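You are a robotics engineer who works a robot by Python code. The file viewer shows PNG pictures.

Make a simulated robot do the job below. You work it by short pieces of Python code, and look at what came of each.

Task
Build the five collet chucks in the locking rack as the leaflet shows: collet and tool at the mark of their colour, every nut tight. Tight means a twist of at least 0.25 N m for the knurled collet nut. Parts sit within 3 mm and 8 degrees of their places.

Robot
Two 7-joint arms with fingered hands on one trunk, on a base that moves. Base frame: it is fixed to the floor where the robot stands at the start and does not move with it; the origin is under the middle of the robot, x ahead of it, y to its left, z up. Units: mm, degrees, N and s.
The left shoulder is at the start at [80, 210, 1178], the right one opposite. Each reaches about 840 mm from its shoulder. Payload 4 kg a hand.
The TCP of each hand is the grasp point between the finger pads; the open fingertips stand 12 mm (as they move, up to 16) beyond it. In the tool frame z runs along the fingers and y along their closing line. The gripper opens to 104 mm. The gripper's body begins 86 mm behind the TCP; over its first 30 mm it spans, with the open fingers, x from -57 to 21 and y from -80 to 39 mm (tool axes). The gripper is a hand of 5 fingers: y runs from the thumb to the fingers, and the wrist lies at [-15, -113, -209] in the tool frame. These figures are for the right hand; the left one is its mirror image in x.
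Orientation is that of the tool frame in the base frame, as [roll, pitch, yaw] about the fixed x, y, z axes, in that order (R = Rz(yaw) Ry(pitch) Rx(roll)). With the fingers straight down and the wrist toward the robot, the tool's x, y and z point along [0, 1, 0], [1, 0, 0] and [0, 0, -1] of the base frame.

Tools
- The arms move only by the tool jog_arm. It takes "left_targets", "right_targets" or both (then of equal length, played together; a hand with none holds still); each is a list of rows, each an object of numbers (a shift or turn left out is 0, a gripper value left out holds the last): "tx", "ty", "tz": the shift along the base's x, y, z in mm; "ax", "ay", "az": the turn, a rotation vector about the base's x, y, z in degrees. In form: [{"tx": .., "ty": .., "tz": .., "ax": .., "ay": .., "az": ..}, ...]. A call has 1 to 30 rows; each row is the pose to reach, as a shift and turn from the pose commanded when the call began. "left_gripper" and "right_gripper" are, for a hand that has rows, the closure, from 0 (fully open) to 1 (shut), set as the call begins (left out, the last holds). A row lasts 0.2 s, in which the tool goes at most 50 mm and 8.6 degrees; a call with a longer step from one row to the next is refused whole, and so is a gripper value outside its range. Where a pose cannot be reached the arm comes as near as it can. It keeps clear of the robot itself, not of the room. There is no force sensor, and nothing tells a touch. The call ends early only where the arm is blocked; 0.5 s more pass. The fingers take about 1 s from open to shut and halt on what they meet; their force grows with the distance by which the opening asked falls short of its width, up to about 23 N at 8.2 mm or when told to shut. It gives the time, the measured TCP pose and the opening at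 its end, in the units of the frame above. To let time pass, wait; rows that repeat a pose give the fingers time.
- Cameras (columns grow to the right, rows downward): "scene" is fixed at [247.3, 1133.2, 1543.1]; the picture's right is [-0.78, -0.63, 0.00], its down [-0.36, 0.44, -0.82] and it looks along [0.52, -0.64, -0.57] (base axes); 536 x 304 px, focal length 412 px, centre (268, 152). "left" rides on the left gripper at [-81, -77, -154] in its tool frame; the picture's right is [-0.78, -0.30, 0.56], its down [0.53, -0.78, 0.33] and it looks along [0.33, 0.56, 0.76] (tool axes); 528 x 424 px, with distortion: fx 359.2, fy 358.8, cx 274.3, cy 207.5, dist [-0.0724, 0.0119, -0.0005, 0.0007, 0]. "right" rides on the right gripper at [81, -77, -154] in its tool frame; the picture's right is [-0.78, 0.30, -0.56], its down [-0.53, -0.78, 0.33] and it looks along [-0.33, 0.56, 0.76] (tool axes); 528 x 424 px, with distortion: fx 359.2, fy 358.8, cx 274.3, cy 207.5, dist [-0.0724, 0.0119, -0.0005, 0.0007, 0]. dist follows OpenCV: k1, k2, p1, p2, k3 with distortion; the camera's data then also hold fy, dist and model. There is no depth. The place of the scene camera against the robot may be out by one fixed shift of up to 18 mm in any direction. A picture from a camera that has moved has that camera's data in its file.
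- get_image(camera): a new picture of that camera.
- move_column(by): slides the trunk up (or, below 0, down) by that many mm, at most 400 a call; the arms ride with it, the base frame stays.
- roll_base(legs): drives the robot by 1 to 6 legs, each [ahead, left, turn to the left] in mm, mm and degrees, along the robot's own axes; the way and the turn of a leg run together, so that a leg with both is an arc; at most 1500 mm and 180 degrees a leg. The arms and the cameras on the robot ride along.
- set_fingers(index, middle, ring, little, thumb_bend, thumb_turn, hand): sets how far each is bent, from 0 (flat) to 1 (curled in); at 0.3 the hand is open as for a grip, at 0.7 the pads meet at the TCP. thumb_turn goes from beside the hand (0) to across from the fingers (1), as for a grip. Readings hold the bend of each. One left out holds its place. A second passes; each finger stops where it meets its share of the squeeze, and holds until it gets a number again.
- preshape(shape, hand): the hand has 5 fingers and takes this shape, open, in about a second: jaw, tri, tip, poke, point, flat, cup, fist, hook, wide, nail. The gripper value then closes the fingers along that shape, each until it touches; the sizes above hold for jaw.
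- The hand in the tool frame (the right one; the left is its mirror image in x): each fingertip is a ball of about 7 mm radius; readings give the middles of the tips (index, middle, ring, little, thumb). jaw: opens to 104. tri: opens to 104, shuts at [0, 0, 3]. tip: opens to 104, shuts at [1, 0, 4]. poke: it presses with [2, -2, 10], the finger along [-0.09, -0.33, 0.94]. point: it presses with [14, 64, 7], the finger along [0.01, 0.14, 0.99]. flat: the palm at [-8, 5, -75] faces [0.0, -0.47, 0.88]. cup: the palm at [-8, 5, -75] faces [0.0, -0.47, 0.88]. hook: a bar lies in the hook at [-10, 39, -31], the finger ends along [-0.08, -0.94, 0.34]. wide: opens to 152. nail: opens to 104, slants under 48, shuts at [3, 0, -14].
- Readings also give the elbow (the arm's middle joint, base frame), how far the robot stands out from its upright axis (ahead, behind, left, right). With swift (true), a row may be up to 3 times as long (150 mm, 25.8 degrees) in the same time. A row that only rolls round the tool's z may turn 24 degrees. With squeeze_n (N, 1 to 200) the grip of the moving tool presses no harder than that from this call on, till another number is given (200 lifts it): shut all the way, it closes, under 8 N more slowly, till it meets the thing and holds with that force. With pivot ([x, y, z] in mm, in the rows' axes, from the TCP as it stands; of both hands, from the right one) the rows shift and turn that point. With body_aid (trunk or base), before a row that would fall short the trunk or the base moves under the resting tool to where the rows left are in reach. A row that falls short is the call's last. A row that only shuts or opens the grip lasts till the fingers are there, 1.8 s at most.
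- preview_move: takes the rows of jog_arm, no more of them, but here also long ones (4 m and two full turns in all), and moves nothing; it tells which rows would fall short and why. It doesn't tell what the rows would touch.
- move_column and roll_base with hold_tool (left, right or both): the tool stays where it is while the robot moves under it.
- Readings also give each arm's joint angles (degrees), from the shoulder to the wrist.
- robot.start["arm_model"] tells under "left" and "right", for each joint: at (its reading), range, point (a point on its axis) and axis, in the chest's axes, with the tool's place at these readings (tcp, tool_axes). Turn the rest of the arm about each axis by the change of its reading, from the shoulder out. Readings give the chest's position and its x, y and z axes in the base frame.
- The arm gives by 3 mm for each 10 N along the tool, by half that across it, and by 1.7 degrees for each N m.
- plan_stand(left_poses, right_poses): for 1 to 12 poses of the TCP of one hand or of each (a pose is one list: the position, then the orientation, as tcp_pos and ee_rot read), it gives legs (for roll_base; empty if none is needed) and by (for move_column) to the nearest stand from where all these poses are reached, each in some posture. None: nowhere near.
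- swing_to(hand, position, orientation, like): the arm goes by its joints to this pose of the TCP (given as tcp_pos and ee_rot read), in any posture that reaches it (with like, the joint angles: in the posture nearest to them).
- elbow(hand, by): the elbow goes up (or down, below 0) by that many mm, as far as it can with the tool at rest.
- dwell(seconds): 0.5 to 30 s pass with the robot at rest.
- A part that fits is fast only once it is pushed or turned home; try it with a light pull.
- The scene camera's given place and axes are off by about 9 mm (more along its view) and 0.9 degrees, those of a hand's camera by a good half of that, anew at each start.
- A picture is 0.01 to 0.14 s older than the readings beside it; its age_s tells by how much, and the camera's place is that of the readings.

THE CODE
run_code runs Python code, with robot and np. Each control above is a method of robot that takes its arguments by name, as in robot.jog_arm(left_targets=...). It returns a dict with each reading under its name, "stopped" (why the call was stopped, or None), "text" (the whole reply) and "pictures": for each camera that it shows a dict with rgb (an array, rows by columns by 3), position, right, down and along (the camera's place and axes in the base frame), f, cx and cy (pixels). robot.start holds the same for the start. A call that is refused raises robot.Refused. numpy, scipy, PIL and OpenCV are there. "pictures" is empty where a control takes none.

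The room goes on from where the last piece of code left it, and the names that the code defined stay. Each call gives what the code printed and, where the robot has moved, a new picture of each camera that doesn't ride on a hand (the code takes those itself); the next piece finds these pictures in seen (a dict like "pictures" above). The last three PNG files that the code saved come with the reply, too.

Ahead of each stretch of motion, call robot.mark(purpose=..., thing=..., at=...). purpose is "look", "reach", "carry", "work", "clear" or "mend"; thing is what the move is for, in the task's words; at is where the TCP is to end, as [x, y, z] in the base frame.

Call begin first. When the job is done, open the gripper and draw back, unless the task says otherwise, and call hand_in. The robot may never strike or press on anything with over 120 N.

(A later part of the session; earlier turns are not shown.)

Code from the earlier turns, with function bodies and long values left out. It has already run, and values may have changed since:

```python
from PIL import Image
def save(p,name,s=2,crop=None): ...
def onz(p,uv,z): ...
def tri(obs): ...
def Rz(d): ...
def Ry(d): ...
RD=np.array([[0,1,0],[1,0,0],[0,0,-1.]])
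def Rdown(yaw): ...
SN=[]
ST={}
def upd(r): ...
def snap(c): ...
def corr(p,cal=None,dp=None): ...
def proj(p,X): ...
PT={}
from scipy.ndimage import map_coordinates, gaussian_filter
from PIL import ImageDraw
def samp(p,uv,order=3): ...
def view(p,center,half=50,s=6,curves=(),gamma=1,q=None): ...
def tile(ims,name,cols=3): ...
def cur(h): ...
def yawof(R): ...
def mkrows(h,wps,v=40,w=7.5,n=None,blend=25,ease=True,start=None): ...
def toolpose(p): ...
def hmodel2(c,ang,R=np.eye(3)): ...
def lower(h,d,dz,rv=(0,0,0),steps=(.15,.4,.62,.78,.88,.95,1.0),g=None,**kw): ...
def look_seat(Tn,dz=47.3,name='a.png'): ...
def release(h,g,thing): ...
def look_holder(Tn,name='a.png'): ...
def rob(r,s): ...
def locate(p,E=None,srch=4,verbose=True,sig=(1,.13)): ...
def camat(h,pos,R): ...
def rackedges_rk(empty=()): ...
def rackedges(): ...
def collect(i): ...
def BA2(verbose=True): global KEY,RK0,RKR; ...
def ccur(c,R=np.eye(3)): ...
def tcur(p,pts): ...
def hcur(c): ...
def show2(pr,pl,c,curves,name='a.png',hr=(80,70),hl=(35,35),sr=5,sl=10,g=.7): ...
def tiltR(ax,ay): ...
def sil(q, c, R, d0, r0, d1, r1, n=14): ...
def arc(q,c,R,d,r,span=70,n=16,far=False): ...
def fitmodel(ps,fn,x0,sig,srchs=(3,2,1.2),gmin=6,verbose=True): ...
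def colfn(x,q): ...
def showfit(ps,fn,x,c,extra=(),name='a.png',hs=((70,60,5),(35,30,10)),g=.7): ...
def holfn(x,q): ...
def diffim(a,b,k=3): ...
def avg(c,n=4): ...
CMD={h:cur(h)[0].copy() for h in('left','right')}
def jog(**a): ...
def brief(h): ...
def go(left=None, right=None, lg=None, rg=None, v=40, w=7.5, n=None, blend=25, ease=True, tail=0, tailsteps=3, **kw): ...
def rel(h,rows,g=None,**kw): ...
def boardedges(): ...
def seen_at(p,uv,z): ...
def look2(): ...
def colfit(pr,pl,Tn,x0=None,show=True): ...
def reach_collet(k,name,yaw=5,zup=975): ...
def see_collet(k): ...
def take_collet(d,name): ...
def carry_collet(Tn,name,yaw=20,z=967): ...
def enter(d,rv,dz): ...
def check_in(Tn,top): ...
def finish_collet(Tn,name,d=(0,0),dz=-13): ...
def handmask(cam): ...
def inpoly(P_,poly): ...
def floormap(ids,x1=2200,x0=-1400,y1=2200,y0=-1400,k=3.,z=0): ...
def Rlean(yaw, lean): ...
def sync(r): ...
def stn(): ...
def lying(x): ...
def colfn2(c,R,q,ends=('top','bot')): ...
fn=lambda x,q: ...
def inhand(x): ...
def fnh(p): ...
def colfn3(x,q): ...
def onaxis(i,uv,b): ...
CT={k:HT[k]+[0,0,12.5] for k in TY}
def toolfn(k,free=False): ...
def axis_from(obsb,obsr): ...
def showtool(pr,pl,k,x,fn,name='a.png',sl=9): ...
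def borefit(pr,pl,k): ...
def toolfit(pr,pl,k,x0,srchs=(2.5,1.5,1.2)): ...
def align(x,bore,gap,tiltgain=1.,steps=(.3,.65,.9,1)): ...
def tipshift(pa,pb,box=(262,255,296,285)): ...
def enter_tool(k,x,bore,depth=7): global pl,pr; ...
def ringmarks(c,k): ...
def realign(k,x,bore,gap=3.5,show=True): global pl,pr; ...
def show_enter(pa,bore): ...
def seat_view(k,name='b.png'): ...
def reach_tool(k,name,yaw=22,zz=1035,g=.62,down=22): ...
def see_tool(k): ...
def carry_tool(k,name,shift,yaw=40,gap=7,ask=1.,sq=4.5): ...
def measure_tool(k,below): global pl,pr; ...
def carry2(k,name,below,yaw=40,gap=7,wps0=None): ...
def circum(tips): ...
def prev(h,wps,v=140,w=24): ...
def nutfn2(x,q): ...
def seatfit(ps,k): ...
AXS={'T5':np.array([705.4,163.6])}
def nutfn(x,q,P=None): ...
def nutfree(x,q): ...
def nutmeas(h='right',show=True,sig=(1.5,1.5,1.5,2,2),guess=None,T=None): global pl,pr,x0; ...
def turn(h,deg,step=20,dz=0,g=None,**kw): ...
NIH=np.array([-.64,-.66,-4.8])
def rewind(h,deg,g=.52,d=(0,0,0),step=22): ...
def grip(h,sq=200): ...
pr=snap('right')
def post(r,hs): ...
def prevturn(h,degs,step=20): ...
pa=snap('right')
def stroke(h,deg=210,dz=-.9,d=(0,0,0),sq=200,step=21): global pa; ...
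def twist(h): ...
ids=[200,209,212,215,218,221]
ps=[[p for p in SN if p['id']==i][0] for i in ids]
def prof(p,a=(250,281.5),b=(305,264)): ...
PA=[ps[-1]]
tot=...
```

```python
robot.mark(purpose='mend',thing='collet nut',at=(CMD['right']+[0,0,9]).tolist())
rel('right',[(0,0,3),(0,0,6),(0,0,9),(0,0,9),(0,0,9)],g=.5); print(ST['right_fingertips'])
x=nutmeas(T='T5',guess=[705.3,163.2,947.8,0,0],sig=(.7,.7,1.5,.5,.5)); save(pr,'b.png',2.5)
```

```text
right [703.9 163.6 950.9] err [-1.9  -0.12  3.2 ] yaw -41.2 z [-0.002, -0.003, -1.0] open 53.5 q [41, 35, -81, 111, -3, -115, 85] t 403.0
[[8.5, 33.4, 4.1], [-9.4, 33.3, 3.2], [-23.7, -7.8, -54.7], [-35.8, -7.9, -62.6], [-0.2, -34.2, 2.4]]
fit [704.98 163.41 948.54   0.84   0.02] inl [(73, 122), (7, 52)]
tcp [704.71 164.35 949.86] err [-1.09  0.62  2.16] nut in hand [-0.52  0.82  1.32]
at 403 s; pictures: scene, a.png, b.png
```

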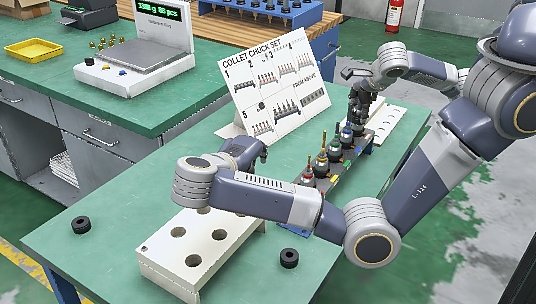

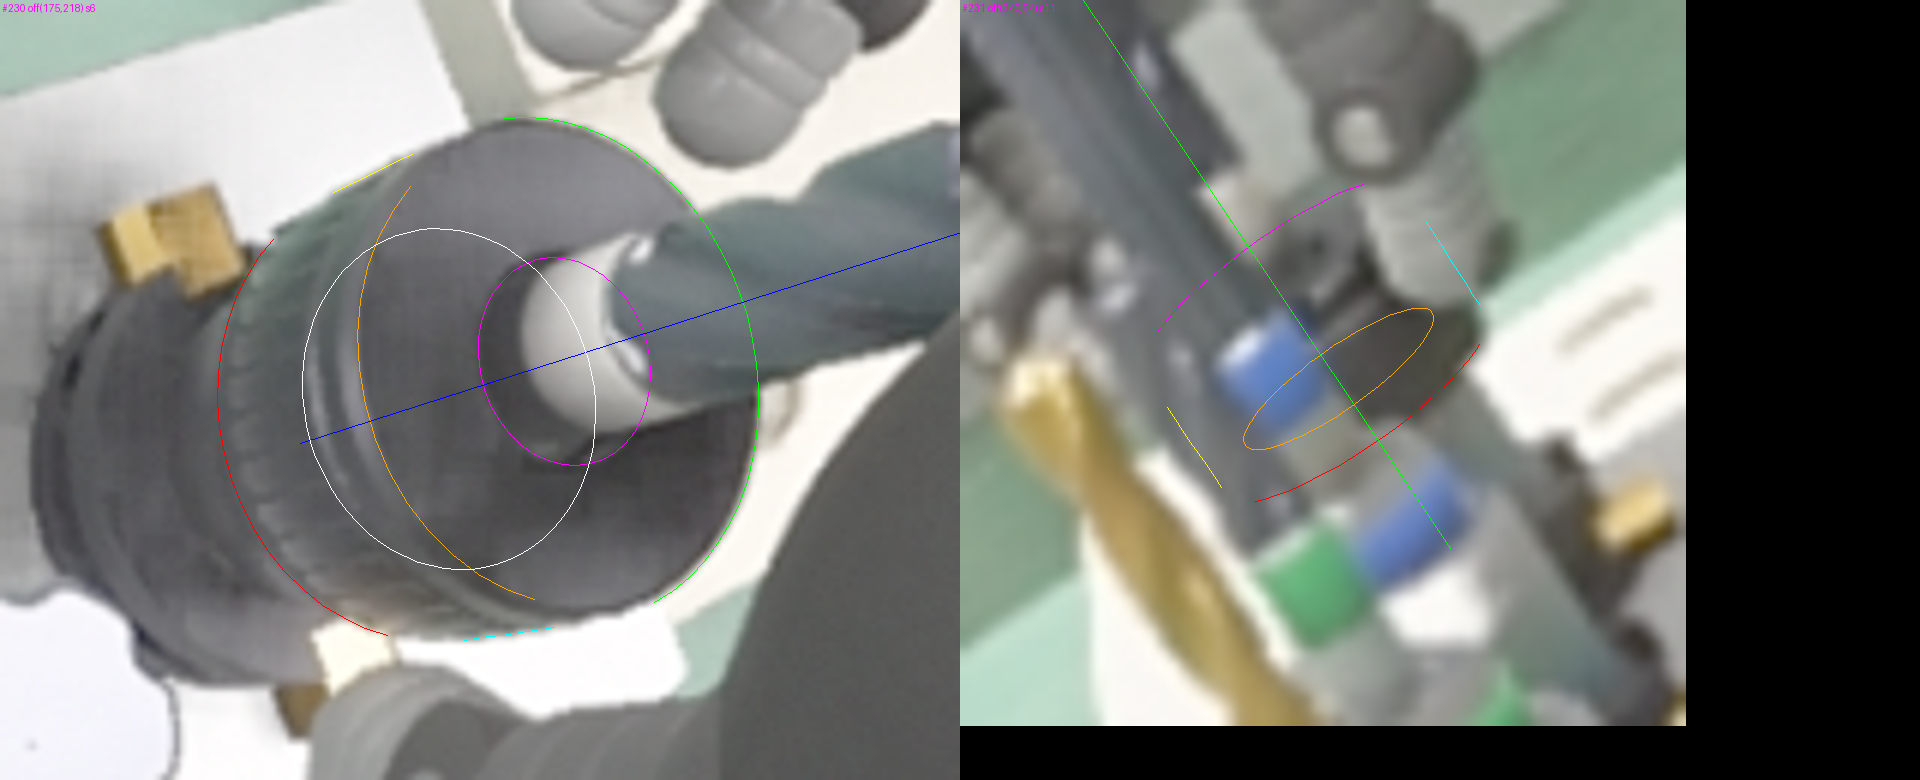

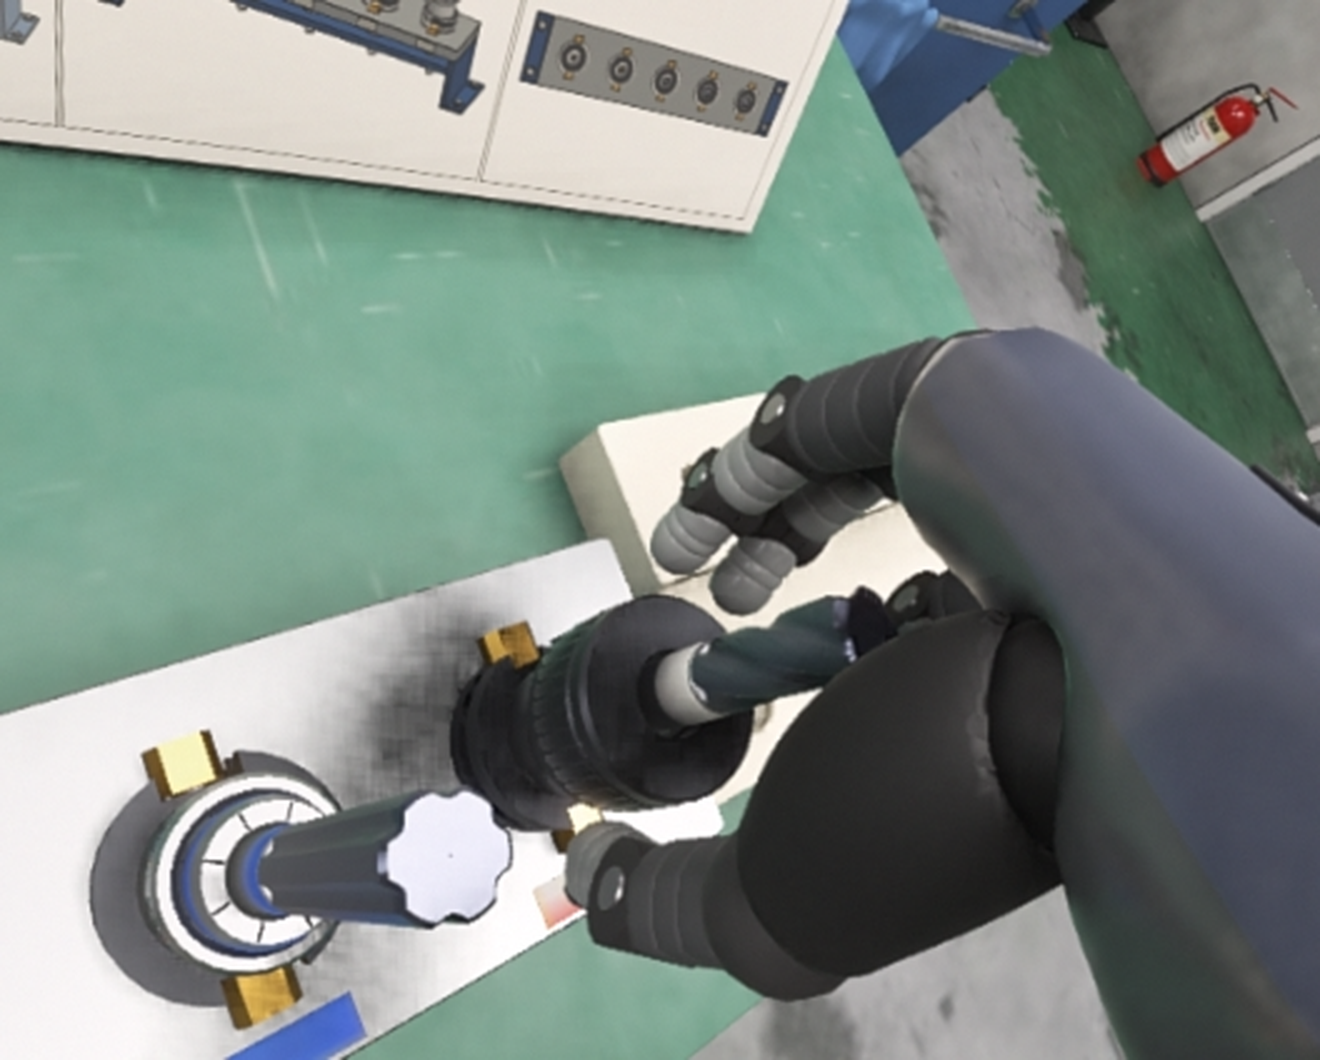

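```python
robot.mark(purpose='work',thing='collet nut',at=[705,163.3,941])
rel('right',[(0,-.4*a,-8.5*a,0,0,42*a) for a in np.linspace(0,1,7)[1:]])
grip('right',200)
def knurl(p,c,zs=(10,13,16,19,21.5),span=55):
    q=corr(p); v=np.array(q['position'])-c; az=np.degrees(np.arctan2(v[1],v[0])); A=np.arange(np.floor(az)-span,np.floor(az)+span,.5); a=np.radians(A)
    I=np.mean([samp(p,proj(q,c+np.c_[20.9*np.cos(a),20.9*np.sin(a),0*a-z]),3).mean(1) for z in zs],0)
    I=I-gaussian_filter(I,12); return A,I
def kphase(p,c,N):
    A,I=knurl(p,c); w=np.hanning(len(A)); F=(I*w*np.exp(-1j*np.radians(A)*N)).sum()/w.sum(); return abs(F),(-np.degrees(np.angle(F))/N)%(360/N)
def state(h,T,z=948.3,N=None):
    p=snap(h); locate(p,verbose=False); tp,tR=toolpose(p); c=np.r_[AXS[T],z]
    x=fitmodel([p],nutfn,np.r_[c,0,0],(.7,.7,.3,.2,.2),(2,1.2),gmin=5,verbose=False)
    out=dict(p=p,c=x[:3],yaw=yawof(cur(h)[1]),yawcam=yawof(tR),tw=twist(h),tips=np.array(ST[h+'_fingertips'])[[0,1,4]],tp=tp)
    print('yaw %.2f cam %.2f twist %.1f'%(out['yaw'],out['yawcam'],out['tw']),out['tips'].tolist(),'tcp',tp,'knurl',np.round(kphase(p,x[:3],N),1) if N else '')
    return out
S=[state('right','T5')]
print([(N,round(kphase(S[0]['p'],S[0]['c'],N)[0],2)) for N in range(24,52,2)])
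rel('right',[(0,0,0,0,0,-3),(0,0,0,0,0,-6)]); S.append(state('right','T5'))
tile([view(s['p'],(255,282),(70,65),7,[],.5) for s in S],'b.png')
```

```text
right [704.2 162.8 940.7] err [-1.6  -0.52  1.5 ] yaw 0.6 z [0.0, -0.005, -1.0] open 53.5 q [68, 43, -100, 119, 14, -82, 52] t 404.9
right [703.7 162.9 940.1] err [-2.1  -0.42  0.9 ] yaw 0.6 z [0.0, -0.003, -1.0] open 31.8 q [68, 43, -100, 119, 14, -82, 52] t 406.4
[[8.8, 23.2, 3.8], [-8.6, 22.9, 4.0], [-24.8, -7.3, -59.8], [-36.6, -7.0, -65.5], [-0.3, -24.9, 3.0]] (array([ 0.5 , -0.14]), np.float64(24.772406098041074))
yaw 0.60 cam 0.58 twist 0.4 [[8.8, 23.2, 3.8], [-8.6, 22.9, 4.0], [-0.3, -24.9, 3.0]] tcp [704.18 163.66 940.31] knurl 
[(24, np.float64(0.43)), (26, np.float64(0.47)), (28, np.float64(0.54)), (30, np.float64(0.4)), (32, np.float64(0.49)), (34, np.float64(0.76)), (36, np.float64(0.73)), (38, np.float64(0.46)), (40, np.float64(0.19)), (42, np.float64(0.02)), (44, np.float64(0.06)), (46, np.float64(0.1)), (48, np.float64(0.17)), (50, np.float64(0.14))]
right [703.9 163.1 940.2] err [-1.9  -0.22  1.  ] yaw -5.2 z [-0.002, -0.002, -1.0] open 30.5 q [66, 40, -98, 119, 10, -87, 57] t 407.6
yaw -5.20 cam -5.24 twist 1.2 [[8.8, 23.2, 3.8], [-9.9, 24.0, 3.8], [-1.7, -24.3, 2.9]] tcp [704.5  163.92 940.27] knurl
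at 408 s; pictures: scene, b.png
```

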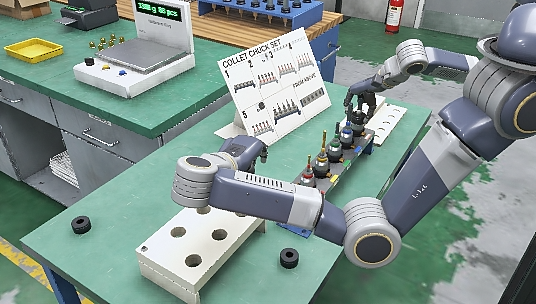

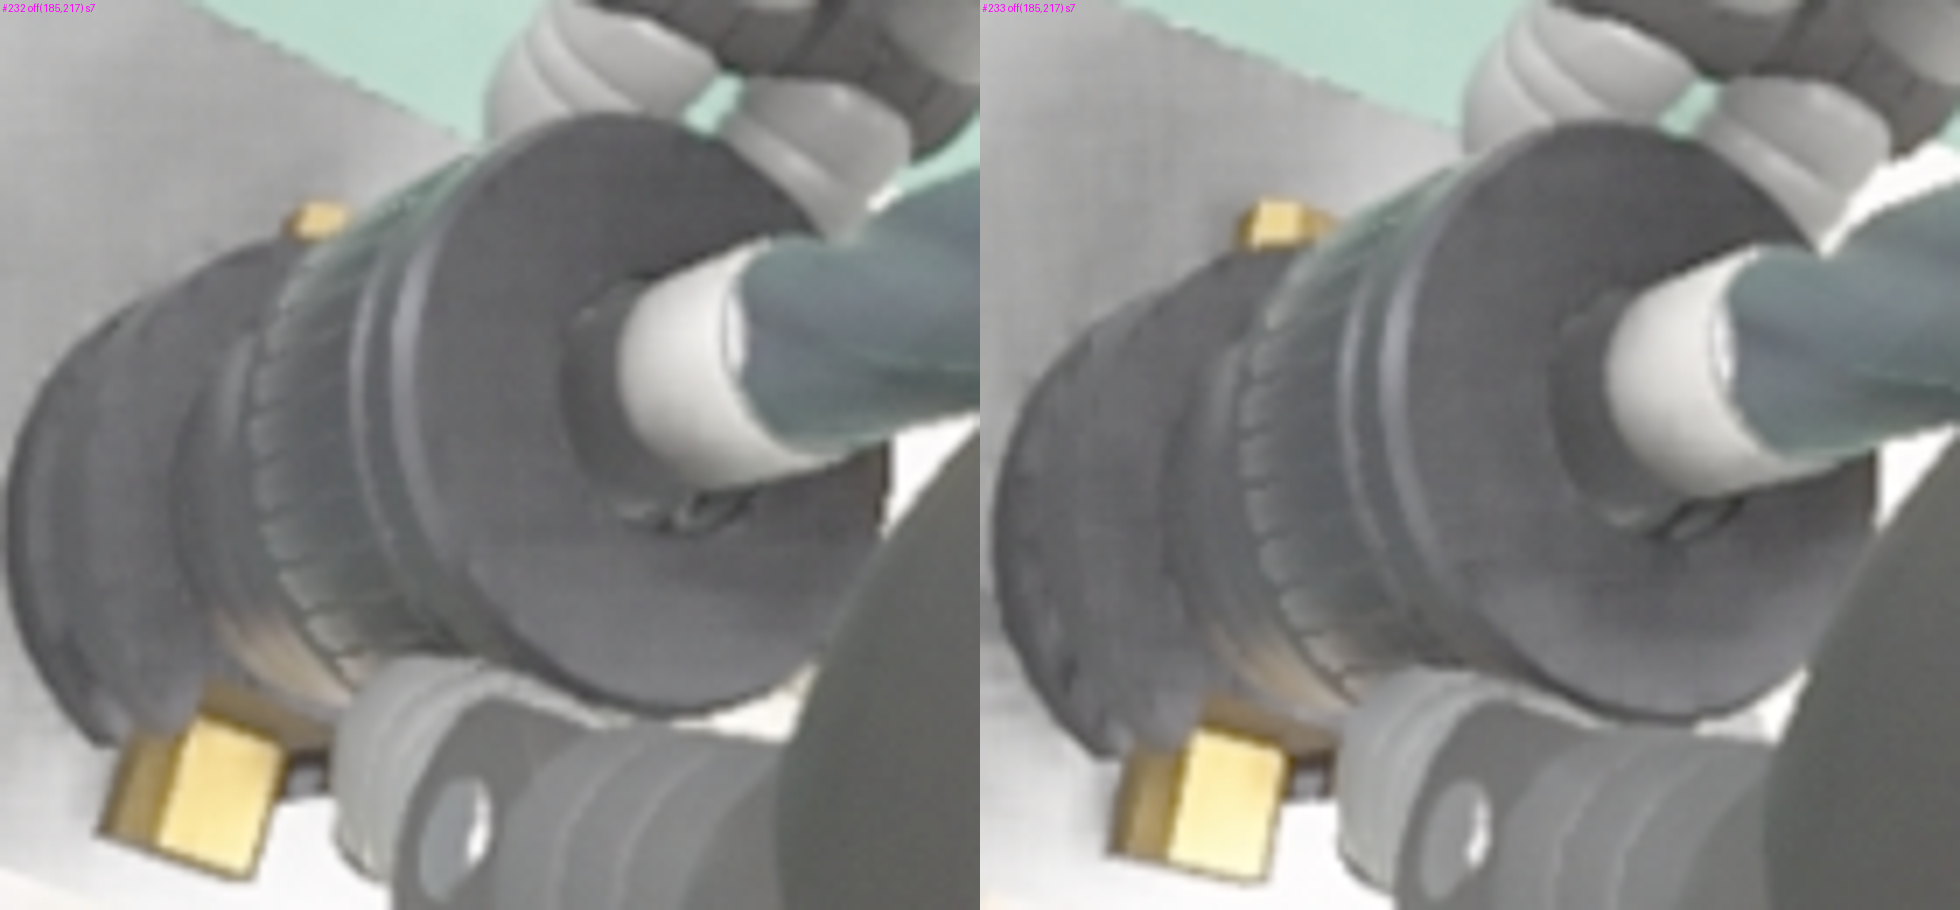

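```python
def unwrap(s,a0,a1,z0=4,z1=25,r=20.9,res=.125):
    p=s['p']; q=corr(p); A=np.radians(np.arange(a0,a1,res)); Z=np.arange(z0,z1,.12); c=s['c']
    X=np.stack([np.broadcast_to(c[0]+r*np.cos(A),(len(Z),len(A))),np.broadcast_to(c[1]+r*np.sin(A),(len(Z),len(A))),np.broadcast_to(c[2]-Z[:,None],(len(Z),len(A)))],-1)
    I=samp(p,proj(q,X.reshape(-1,3)),3).mean(1).reshape(len(Z),len(A)); I=I-gaussian_filter(I,(0,40)); I=np.clip(128+I*9,0,255)
    im=Image.fromarray(I.astype(np.uint8)).convert('RGB'); d=ImageDraw.Draw(im)
    for a in range(int(np.ceil(a0/10)*10),int(a1),10): d.line([((a-a0)/res,0),((a-a0)/res,14)],fill='red'); d.text(((a-a0)/res+2,0),str(a),fill='red')
    return im
def camaz(s): v=np.array(corr(s['p'])['position'])-s['c']; return np.degrees(np.arctan2(v[1],v[0]))
az=camaz(S[0]); print(az)
tile([unwrap(s,az-65,az+55) for s in S],'b.png',1)
```

```text
132.6941173529023
at 408 s; pictures: b.png
```

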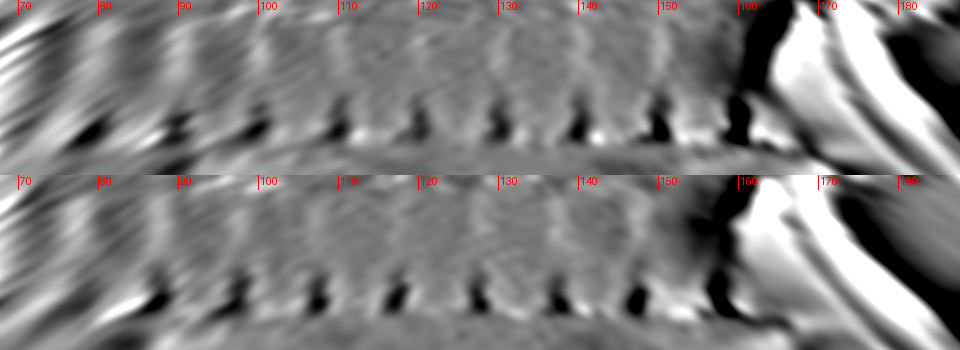

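```python
def kphase(p,c,N=36,h=None):
    q=corr(p); v=np.array(q['position'])-c; az=np.degrees(np.arctan2(v[1],v[0])); sg=1 if p['cam']=='right' else -1
    A=az-sg*11+np.arange(-35,35.1,.25); a=np.radians(A)
    I=np.mean([samp(p,proj(q,c+np.c_[20.9*np.cos(a),20.9*np.sin(a),0*a-z]),3).mean(1) for z in(18.3,19,19.7,20.3)],0); I=I-gaussian_filter(I,24)
    w=np.hanning(len(A)); F=-(I*w*np.exp(-1j*a*N)).sum()/w.sum(); return abs(F),(-np.degrees(np.angle(F))/N)%(360/N)
print([np.round(kphase(s['p'],s['c']),2) for s in S])
for i in range(3):
    rel('right',[(0,0,0,0,0,-3),(0,0,0,0,0,-6)]); S.append(state('right','T5',N=36))
    if S[-1]['tw']>6: break
tile([view(s['p'],(255,282),(70,65),4,[],.5) for s in S],'a.png')
tile([unwrap(s,az-85,az+45) for s in S],'b.png',1)
```

```text
[array([2.79, 9.91]), array([2.96, 7.2 ])]
right [704.  163.1 940.8] err [-1.8  -0.22  1.6 ] yaw -10.9 z [0.0, -0.0, -1.0] open 29.3 q [62, 38, -97, 118, 6, -91, 62] t 408.4
yaw -10.90 cam -10.84 twist 2.0 [[8.5, 22.0, 3.2], [-9.9, 24.0, 3.8], [-2.7, -24.8, 2.6]] tcp [704.86 164.6  940.77] knurl [2.8 7.4]
right [704.1 163.3 940.6] err [-1.7  -0.02  1.4 ] yaw -16.6 z [0.0, -0.0, -1.0] open 29.4 q [59, 37, -94, 117, 3, -96, 66] t 409.4
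yaw -16.60 cam -16.61 twist 3.8 [[10.6, 22.8, 3.8], [-9.9, 24.0, 3.8], [-3.5, -24.8, 2.3]] tcp [704.98 164.77 940.57] knurl [3.  6.5]
right [704.8 164.1 941.1] err [-1.    0.78  1.9 ] yaw -22.1 z [-0.002, -0.001, -1.0] open 30.0 q [55, 35, -92, 116, 1, -100, 70] t 410.2
yaw -22.10 cam -22.04 twist 1.8 [[9.4, 21.7, 3.9], [-9.9, 24.0, 3.8], [-2.0, -25.4, 2.7]] tcp [705.22 165.62 940.47] knurl [2.8 4.6]
at 410 s; pictures: scene, a.png, b.png
```

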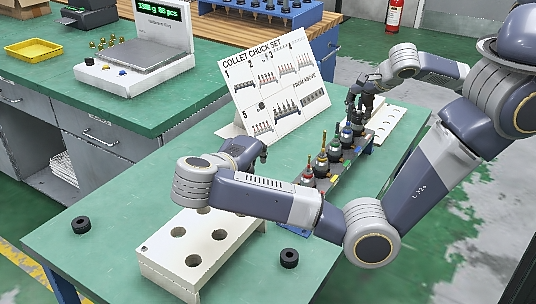

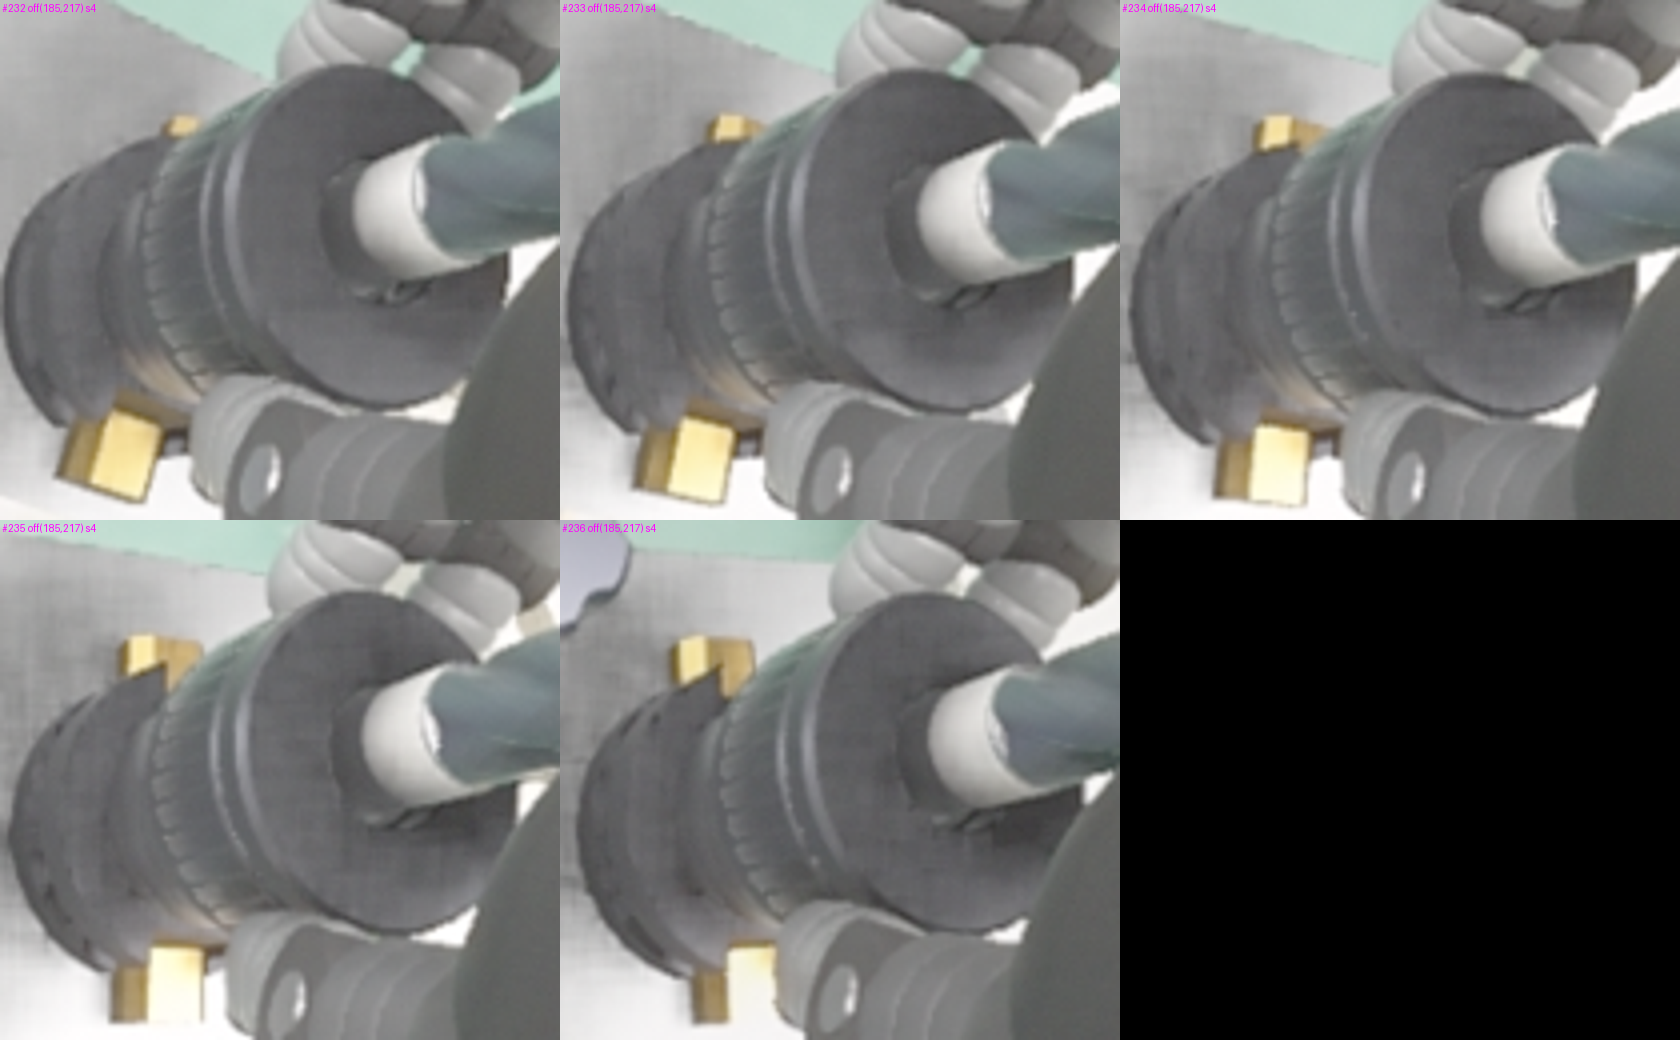

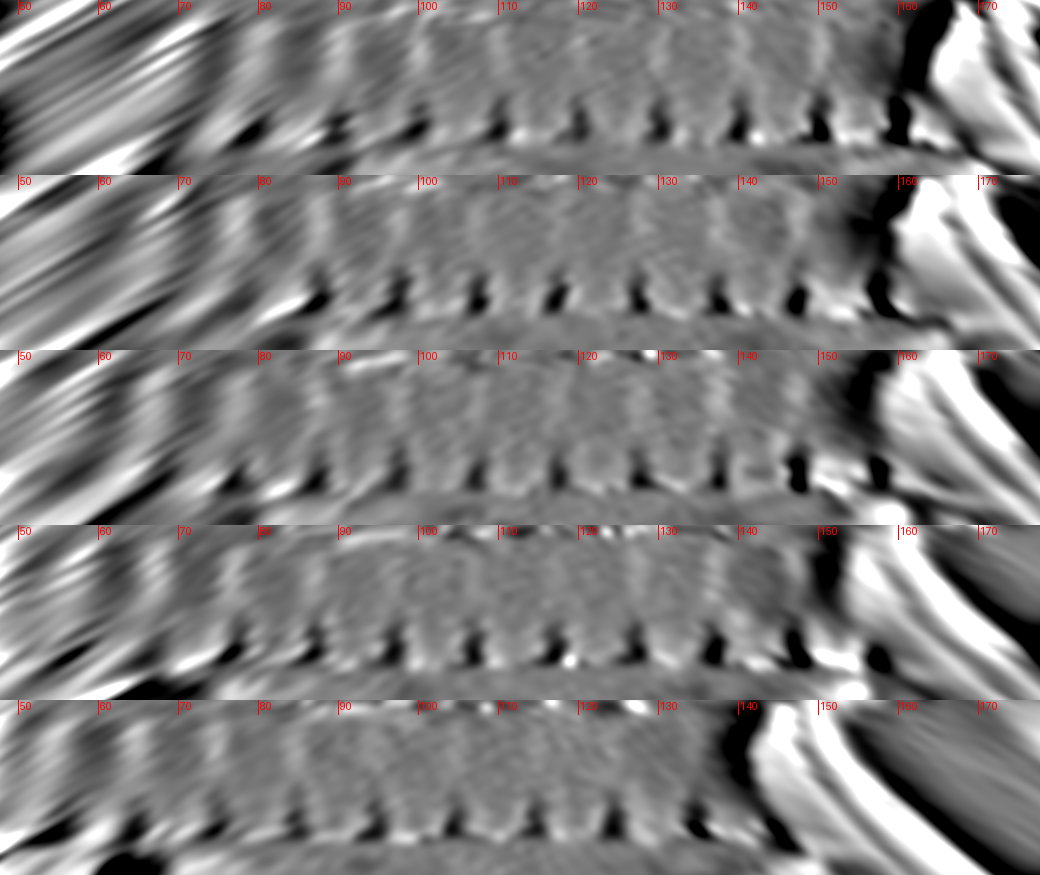

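```python
release('right',.5,'collet nut'); S.append(state('right','T5',N=36))
print('spring back',S[-1]['yaw']-S[-2]['yaw'],S[-1]['yawcam']-S[-2]['yawcam'],'-> N m',-(S[-1]['yaw']-S[-2]['yaw'])/1.7)
tile([view(s['p'],(255,282),(70,65),7,[],.5) for s in S[-2:]],'a.png')
tile([unwrap(s,az-85,az+45) for s in S[-3:]],'b.png',1)
```

```text
right [702.9 164.2 941.7] err [-2.9   0.88  2.5 ] yaw -23.2 z [-0.002, -0.001, -1.0] open 51.8 q [55, 35, -91, 116, 0, -101, 71] t 411.7
yaw -23.20 cam -23.16 twist 0.6 [[9.1, 32.9, 4.3], [-8.5, 33.5, 3.9], [-0.3, -34.2, 2.6]] tcp [704.4  164.6  940.32] knurl [2.6 5. ]
spring back -1.1000000000000298 -1.1111478923510205 -> N m 0.6470588235294293
at 412 s; pictures: scene, a.png, b.png
```

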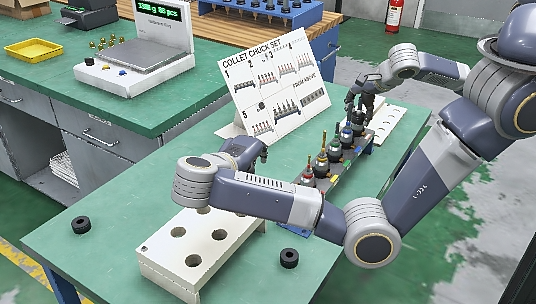

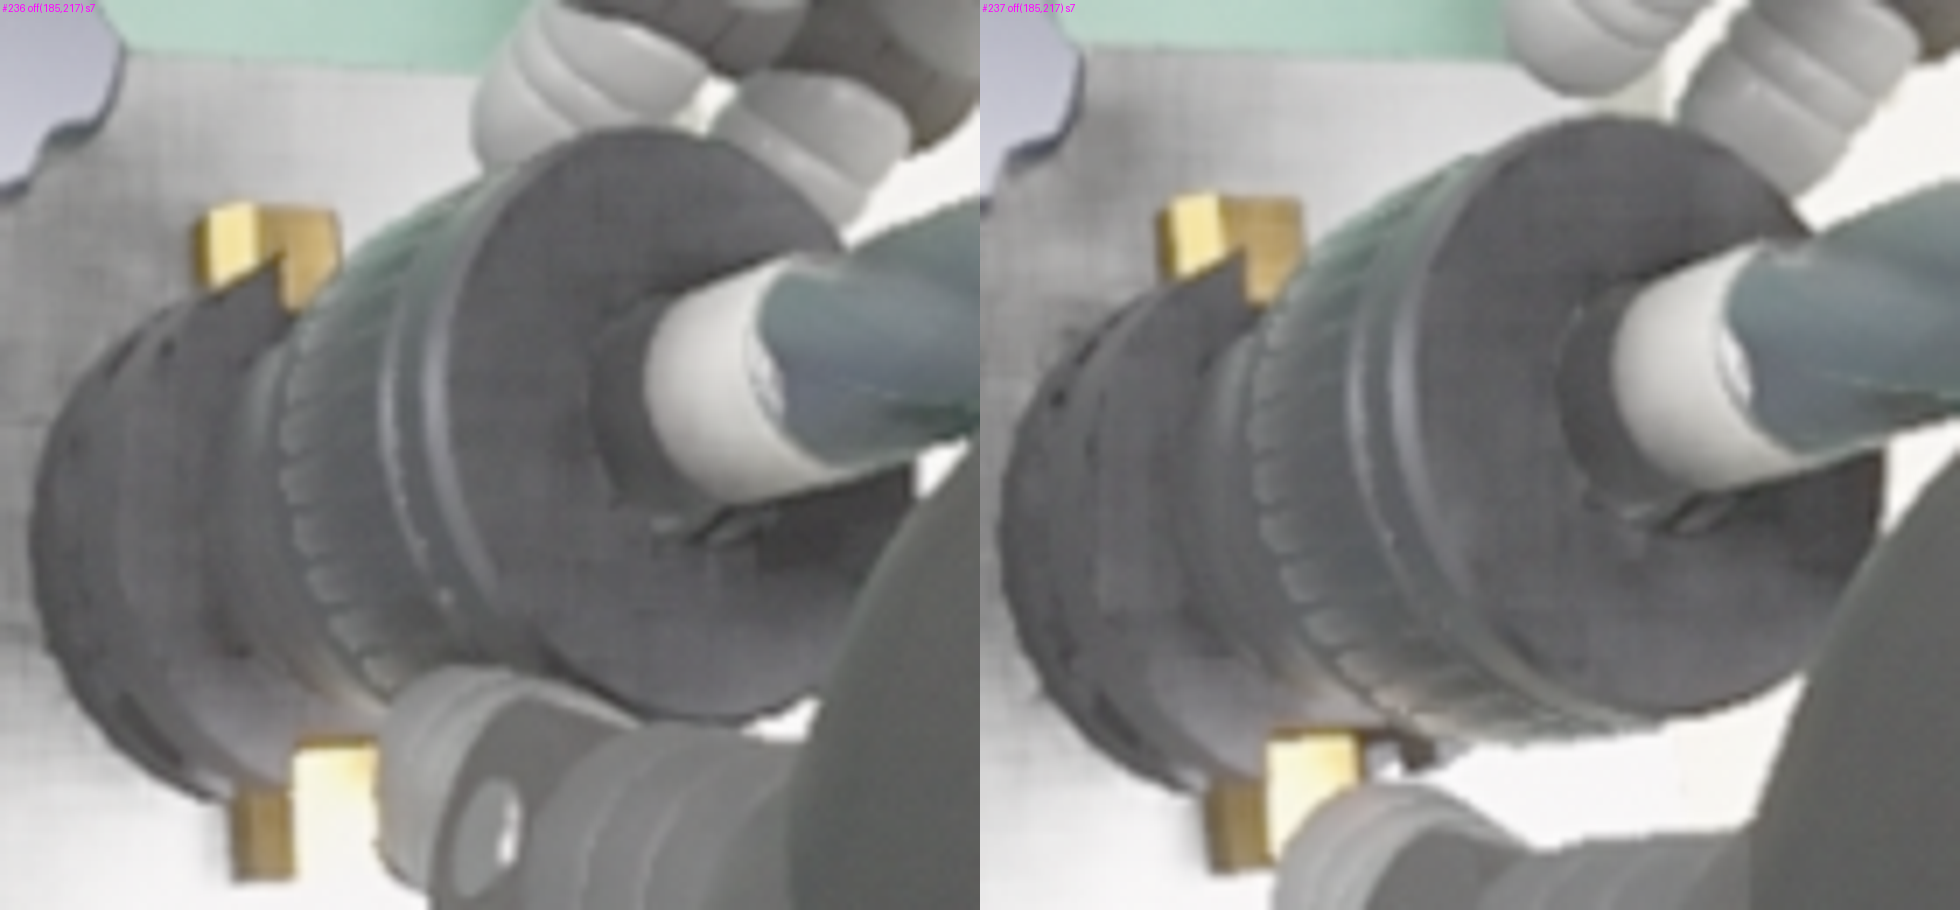

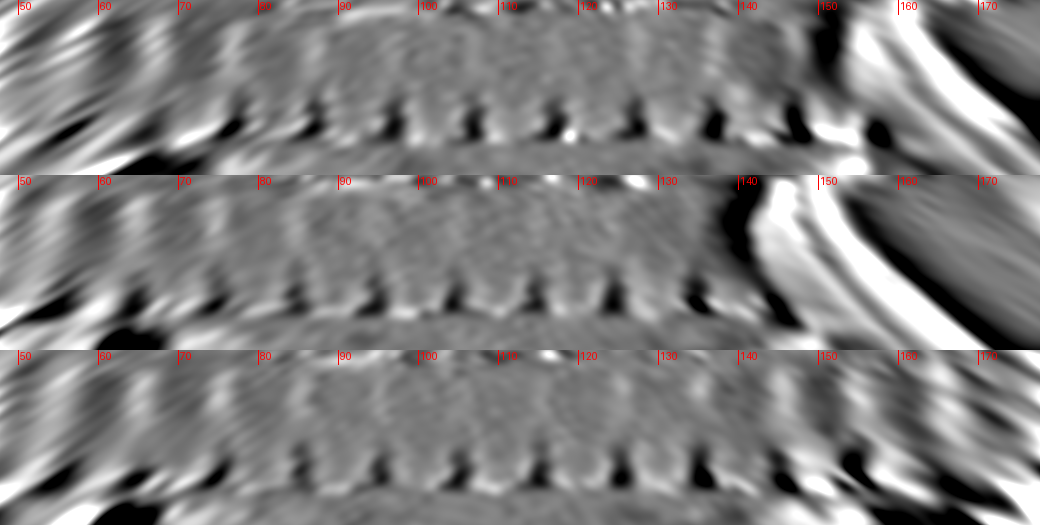

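```python
p230=[p for p in SN if p['id']==230][0]; p194=[p for p in SN if p['id']==194][0]
X=tri([(corr(p230),(450.5/2.5,856/2.5)),(corr(p194),(335+(1375-980)/10-0,4+47.0))]); print('blue tip?',X)
for z in(1014,1017,1020): print(z,onz(corr(p230),(450.5/2.5,856/2.5),z),CT['T4'])
for yw,pos in((88,[773,41,1003]),(75,[760,40,1003]),(65,[740,30,1003])):
    R=Rz(yw)@Ry(-32)@RD; q=camat('right',pos,R)
    print(yw,np.round(q['position']),[np.round(proj(q,np.r_[CT[T][:2],z])[0]).astype(int).tolist() for T in('T4','T3','T2','T1') for z in(940,1050)])
RV=Rz(75)@Ry(-32)@RD; PV=np.array([760,40,1003.])
p0=CMD['right']; prev('right',[([p0[0],p0[1],1030],None),(PV,RV)])
nA=PT['nA']
for y in(-20,-5,10): prev('left',[([800,520,990],-40),([nA[0],nA[1],900],y),([nA[0],nA[1],817],y),([nA[0],nA[1],1000],y),([*CT['T4'][:2],1045],y+10),([*CT['T4'][:2],950],y+10)])
```

```text
blue tip? (array([679.69, 226.02, 988.69]), [14.4, 14.4])
1014 [ 696.09  238.48 1014.  ] [696.26 239.91 943.07]
1017 [ 696.36  239.56 1017.  ] [696.26 239.91 943.07]
1020 [ 696.63  240.64 1020.  ] [696.26 239.91 943.07]
88 [ 691.  -93. 1091.] [[153, 143], [220, 46], [162, 115], [217, 32], [167, 94], [215, 22], [171, 77], [213, 14]]
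75 [ 650.  -72. 1091.] [[119, 131], [187, 24], [118, 94], [175, 1], [116, 66], [165, -16], [115, 44], [157, -29]]
65 [ 613.  -61. 1091.] [[102, 122], [169, 11], [90, 80], [146, -20], [80, 46], [128, -44], [72, 20], [115, -62]]
5 every row is in reach
right fingertips at the last pose, as now bent (base frame): [[758.0, 71.0, 1019.0], [775.0, 66.0, 1019.0], [773.0, -1.0, 1049.0], [784.0, -8.0, 1053.0], [751.0, 14.0, 984.0]]
8 every row is in reach
left fingertips at the last pose, as now bent (base frame): [[722.0, 234.0, 947.0], [692.0, 249.0, 998.0], [692.0, 265.0, 1006.0], [693.0, 277.0, 1013.0], [666.0, 244.0, 948.0]]
8 left hand would fall short: row 8 (row 8: the arm would meet the other arm; short by 44.0 mm and 1.0 degrees; the last pose is in reach with the trunk moved by -100.0 mm; with body_aid the robot looks for a place from which the rows are in reach)
left fingertips at the last pose, as now bent (base frame): [[723.0, 242.0, 947.0], [690.0, 248.0, 998.0], [686.0, 263.0, 1006.0], [684.0, 275.0, 1013.0], [666.0, 237.0, 948.0]]
9 left hand would fall short: row 9 (row 9: the arm would meet the other arm; short by 71.0 mm and 1.0 degrees; the last pose is in reach with the trunk moved by -150.0 mm; with body_aid the robot looks for a place from which the rows are in reach)
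left fingertips at the last pose, as now bent (base frame): [[721.0, 249.0, 947.0], [688.0, 246.0, 998.0], [680.0, 260.0, 1006.0], [675.0, 271.0, 1013.0], [668.0, 229.0, 948.0]]
at 412 s; pictures: scene
```

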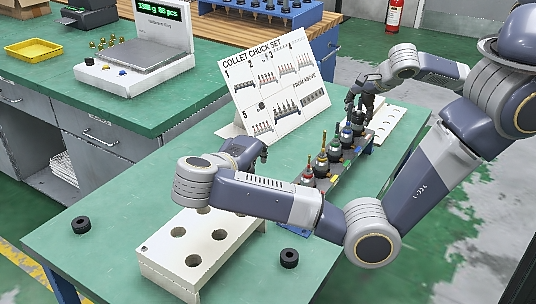

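```python
nA=PT['nA']; t=np.r_[nA[:2]+[1.5,0],818]
robot.mark(purpose='reach',thing='collet nut',at=t.tolist())
upd(robot.preshape(shape='tri',hand='left'))
RV=Rz(88)@Ry(-32)@RD; PV=np.array([773,41,1003.]); p0=CMD['right']
def pad(rows,n): return rows+[rows[-1]]*(n-len(rows))
rr=mkrows('right',[([p0[0],p0[1],1032],None),(PV,RV)],36,7.8,None,18,True,(CMD['right'],cur('right')[1]))
ll=mkrows('left',[([815,520,985],-35),([t[0],t[1],900],-5),([t[0],t[1],866],-5)],32,7.5,len(rr)-3,25,True,(CMD['left'],cur('left')[1]))
l=ll[-1]
for s in (1/3,2/3,1): ll.append(dict(l,tz=round(l['tz']-18*(1-(1-s)**1.5),2)))
n=max(len(rr),len(ll)); print(len(rr),len(ll))
r=upd(jog(left_targets=pad(ll,n),right_targets=pad(rr,n),left_gripper=.45)); post(r,['left','right'])
def seenut(h,n):
    p=snap(h); tp,tR=toolpose(p); x=fitmodel([p],nutfn,np.r_[n[:2],822.8,0,0],(3,3,.5,.1,.1),(5,3,1.5),gmin=5); print('tcp',tp,'shift',x[:3]-tp)
    tile([view(p,x[:3],(90,70),5,nutfn(x,corr(p)),.55)],'a.png'); return x[:3],tp
c,tp=seenut('left',nA); pr=snap('right'); save(pr,'b.png',2)
```

```text
19 19
left [924.6 426.8 848.1] err [-0.17 -0.26  0.1 ] yaw -5.3 z [-0.003, 0.006, -1.0] open 57.5 q [-2, 48, -29, 42, 13, -50, 13] t 417.6
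right [ 772.5   40.4 1003.1] err [-0.5 -0.6  0.1] yaw 87.8 z [0.023, 0.532, -0.846] open 51.8 q [63, 59, -64, 53, 119, -98, -94] t 417.6
fit [922.86 426.58 822.72   0.01  -0.02] inl [(86, 122)]
tcp [922.86 425.47 849.39] shift [  0.     1.11 -26.68]
at 418 s; pictures: scene, a.png, b.png
```

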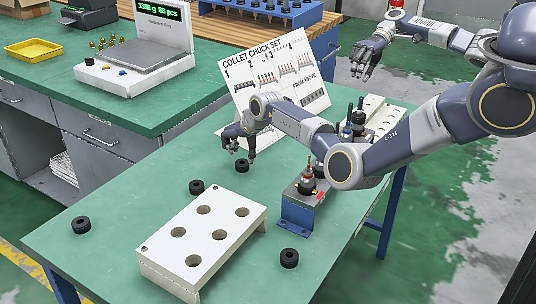

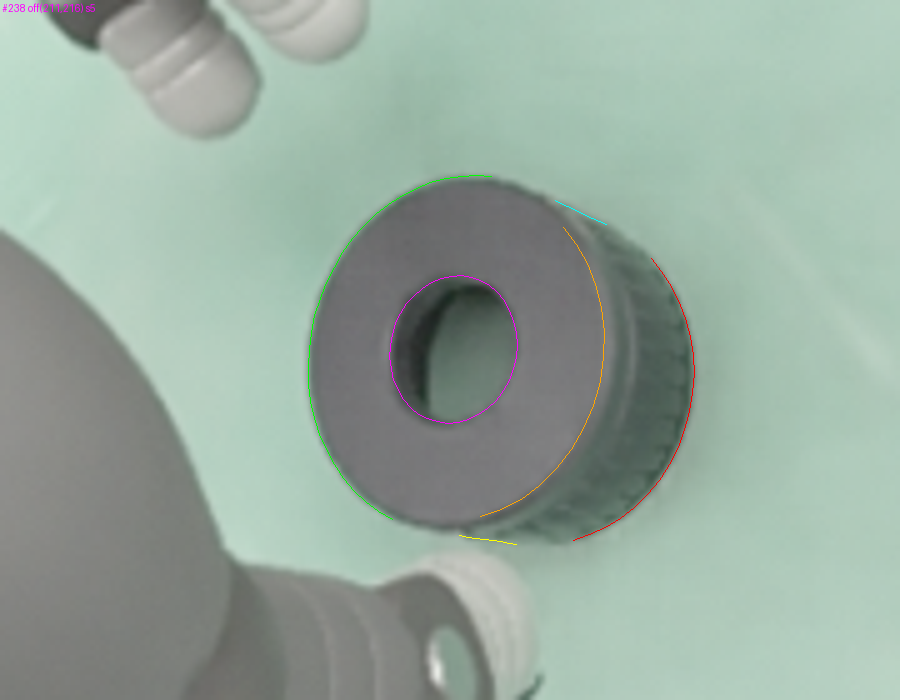

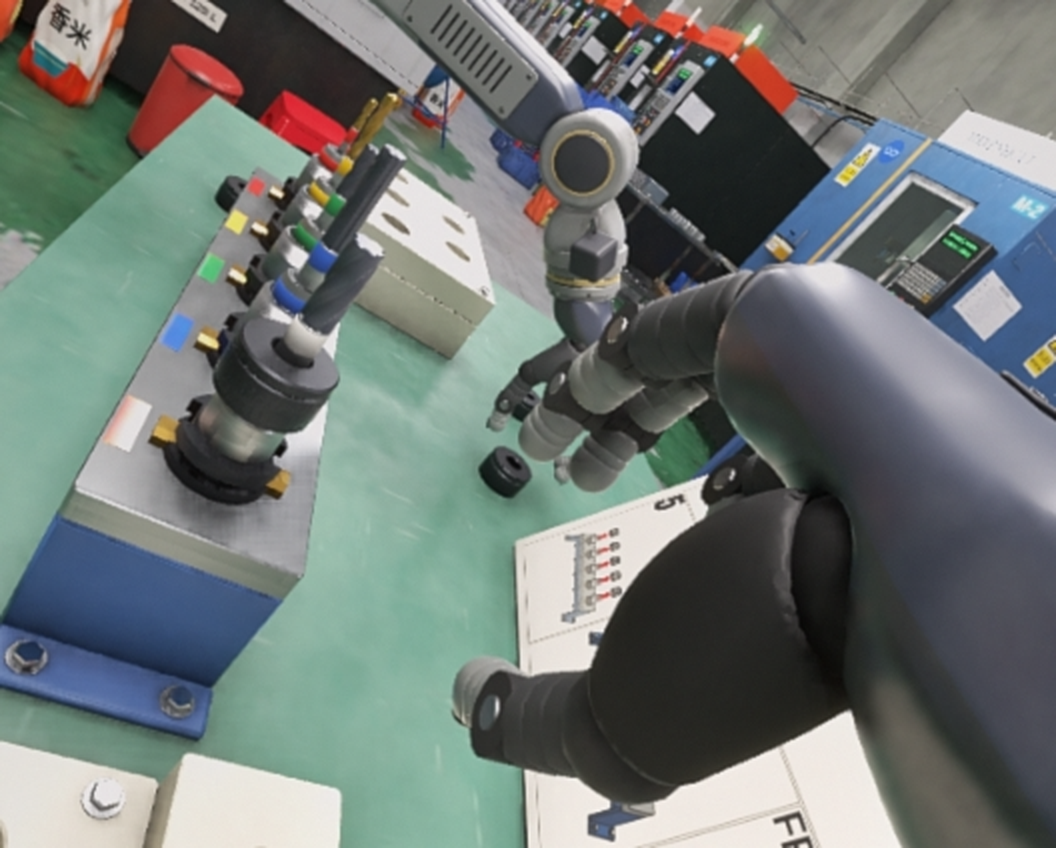

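```python
def picknut(h,c,tp,top=4.0):
    d=c-tp; lower(h,d,d[2]-top,steps=(.2,.5,.75,.92,1.0)); grip(h,10)
picknut('left',c,tp)
def prevplan(h,T,y0,sweep,via,zh=1048):
    c=CT[T]; wps=via+[([c[0],c[1],zh],y0),([c[0],c[1],950],y0)]+[([c[0],c[1],950],y0-a) for a in np.linspace(0,sweep,int(sweep/23)+2)[1:]]
    rows=mkrows(h,wps,140,24,None,5,False,(CMD[h],cur(h)[1])); r=robot.preview_move(**{h+'_targets':rows}); print(y0,sweep,len(rows),r['text'].split('\n')[0][:230])
p0=CMD['left']
for y0,sw in((10,200),(20,220),(30,230),(45,240),(60,260),(10,230)): prevplan('left','T4',y0,sw,[([p0[0]-10,p0[1],1000],None)])
```

```text
left [922.2 428.3 816.9] err [-2.57  0.13 -0.42] yaw -5.3 z [-0.005, 0.006, -1.0] open 57.5 q [-4, 47, -28, 36, 13, -44, 13] t 419.1
left [922.2 428.2 816.9] err [-2.57  0.03 -0.42] yaw -5.3 z [-0.005, 0.006, -1.0] open 35.6 q [-4, 47, -28, 36, 13, -44, 13] t 420.4
[[-9.5, 23.8, 3.9], [9.2, 24.4, 4.2], [25.5, -6.2, -57.3], [36.2, -7.8, -62.8], [0.2, -27.2, 3.3]] (array([ 0.65, -0.69]), np.float64(26.51092501574203))
10 200 13 left hand would fall short: row 13 (row 13: joint 6, 7 at its end (1 is at the shoulder); short by 1.0 mm and 30.0 degrees; another posture of the arm reaches the last pose; with body_aid the robot looks for a place from which the
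20 220 14 left hand would fall short: row 14 (row 14: joint 6, 7 at its end (1 is at the shoulder); short by 1.0 mm and 20.0 degrees; another posture of the arm reaches the last pose; with body_aid the robot looks for a place from which the
30 230 14 left hand would fall short: row 14 (row 14: joint 6, 7 at its end (1 is at the shoulder); short by 1.0 mm and 20.0 degrees; another posture of the arm reaches the last pose; with body_aid the robot looks for a place from which the
45 240 15 left hand would fall short: row 15 (row 15: joint 6, 7 at its end (1 is at the shoulder); short by 1.0 mm and 25.0 degrees; another posture of the arm reaches the last pose; with body_aid the robot looks for a place from which the
60 260 16 left hand would fall short: row 16 (row 16: joint 6, 7 at its end (1 is at the shoulder); short by 2.0 mm and 20.0 degrees; another posture of the arm reaches the last pose; with body_aid the robot looks for a place from which the
10 230 14 left hand would fall short: row 13, 14 (row 13: joint 6, 7 at its end (1 is at the shoulder); short by 2.0 mm and 23.0 degrees; another posture of the arm reaches the last pose; with body_aid the robot looks for a place from which
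at 420 s; pictures: scene
```

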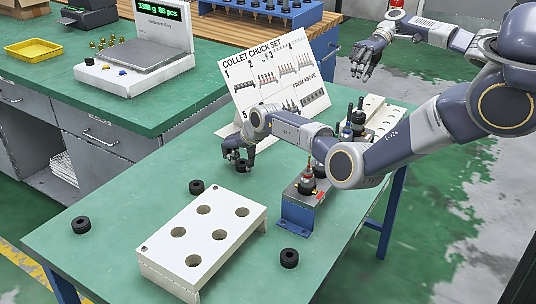

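```python
for y0,sw in((55,210),(70,225),(80,235),(90,245),(100,255)): prevplan('left','T4',y0,sw,[([p0[0]-10,p0[1],1000],None)])
```

```text
55 210 14 every row is in reach
70 225 15 every row is in reach
80 235 16 every row is in reach
90 245 17 every row is in reach
100 255 17 every row is in reach
at 420 s; pictures: scene
```

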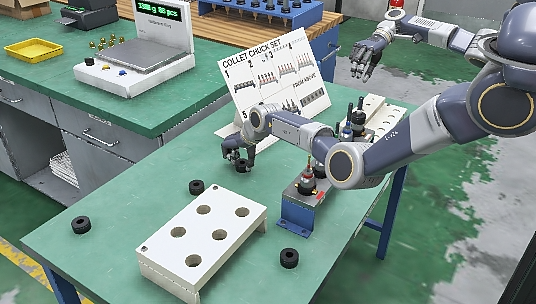

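```python
TIP={'T1':989,'T2':1013,'T3':995,'T4':1018,'T5':1002.5}
for T in('T1','T2','T3','T4'): AXS[T]=CT[T][:2].copy()
def carrynut(h,T,yw,via,gap=7):
    global NIH
    cc=circum(ST[h+'_fingertips'])[0]; NIH=np.r_[cc,-4.5]
    t=np.r_[AXS[T],0]-Rdown(yw)@NIH*[1,1,0]+[1,0,0]; z=TIP[T]+gap+19-1
    robot.mark(purpose='carry',thing='collet nut',at=[t[0],t[1],950])
    go(**{h:via+[([t[0],t[1],z+12],yw)]},v=38,blend=30,tail=12); print(ST[h+'_fingertips'],circum(ST[h+'_fingertips']))
    return nutmeas(h,T=T)
x=carrynut('left','T4',80,[([p0[0]-5,p0[1],900],None),([800,325,1052],40)])
print('off axis',x[:2]-AXS['T4'])
```

```text
left [ 697.6  239.3 1043. ] err [-0.41 -1.17 -0.  ] yaw 80.3 z [0.002, 0.003, -1.0] open 35.6 q [-75, 70, 54, 54, -90, -112, 95] t 424.5
[[-9.5, 23.8, 3.9], [9.2, 24.4, 4.2], [25.2, -3.8, -64.8], [36.3, -5.0, -70.2], [0.3, -26.0, 2.7]] (array([ 0.63, -0.07]), np.float64(25.93036724237941))
fit [ 699.23  239.23 1048.84    0.05   -0.3 ] inl [(73, 122), (22, 52)]
tcp [ 698.14  238.9  1043.28] err [ 0.13 -1.58  0.27] nut in hand [-1.03  0.53 -5.56]
off axis [ 2.97 -0.68]
at 425 s; pictures: scene, a.png
```

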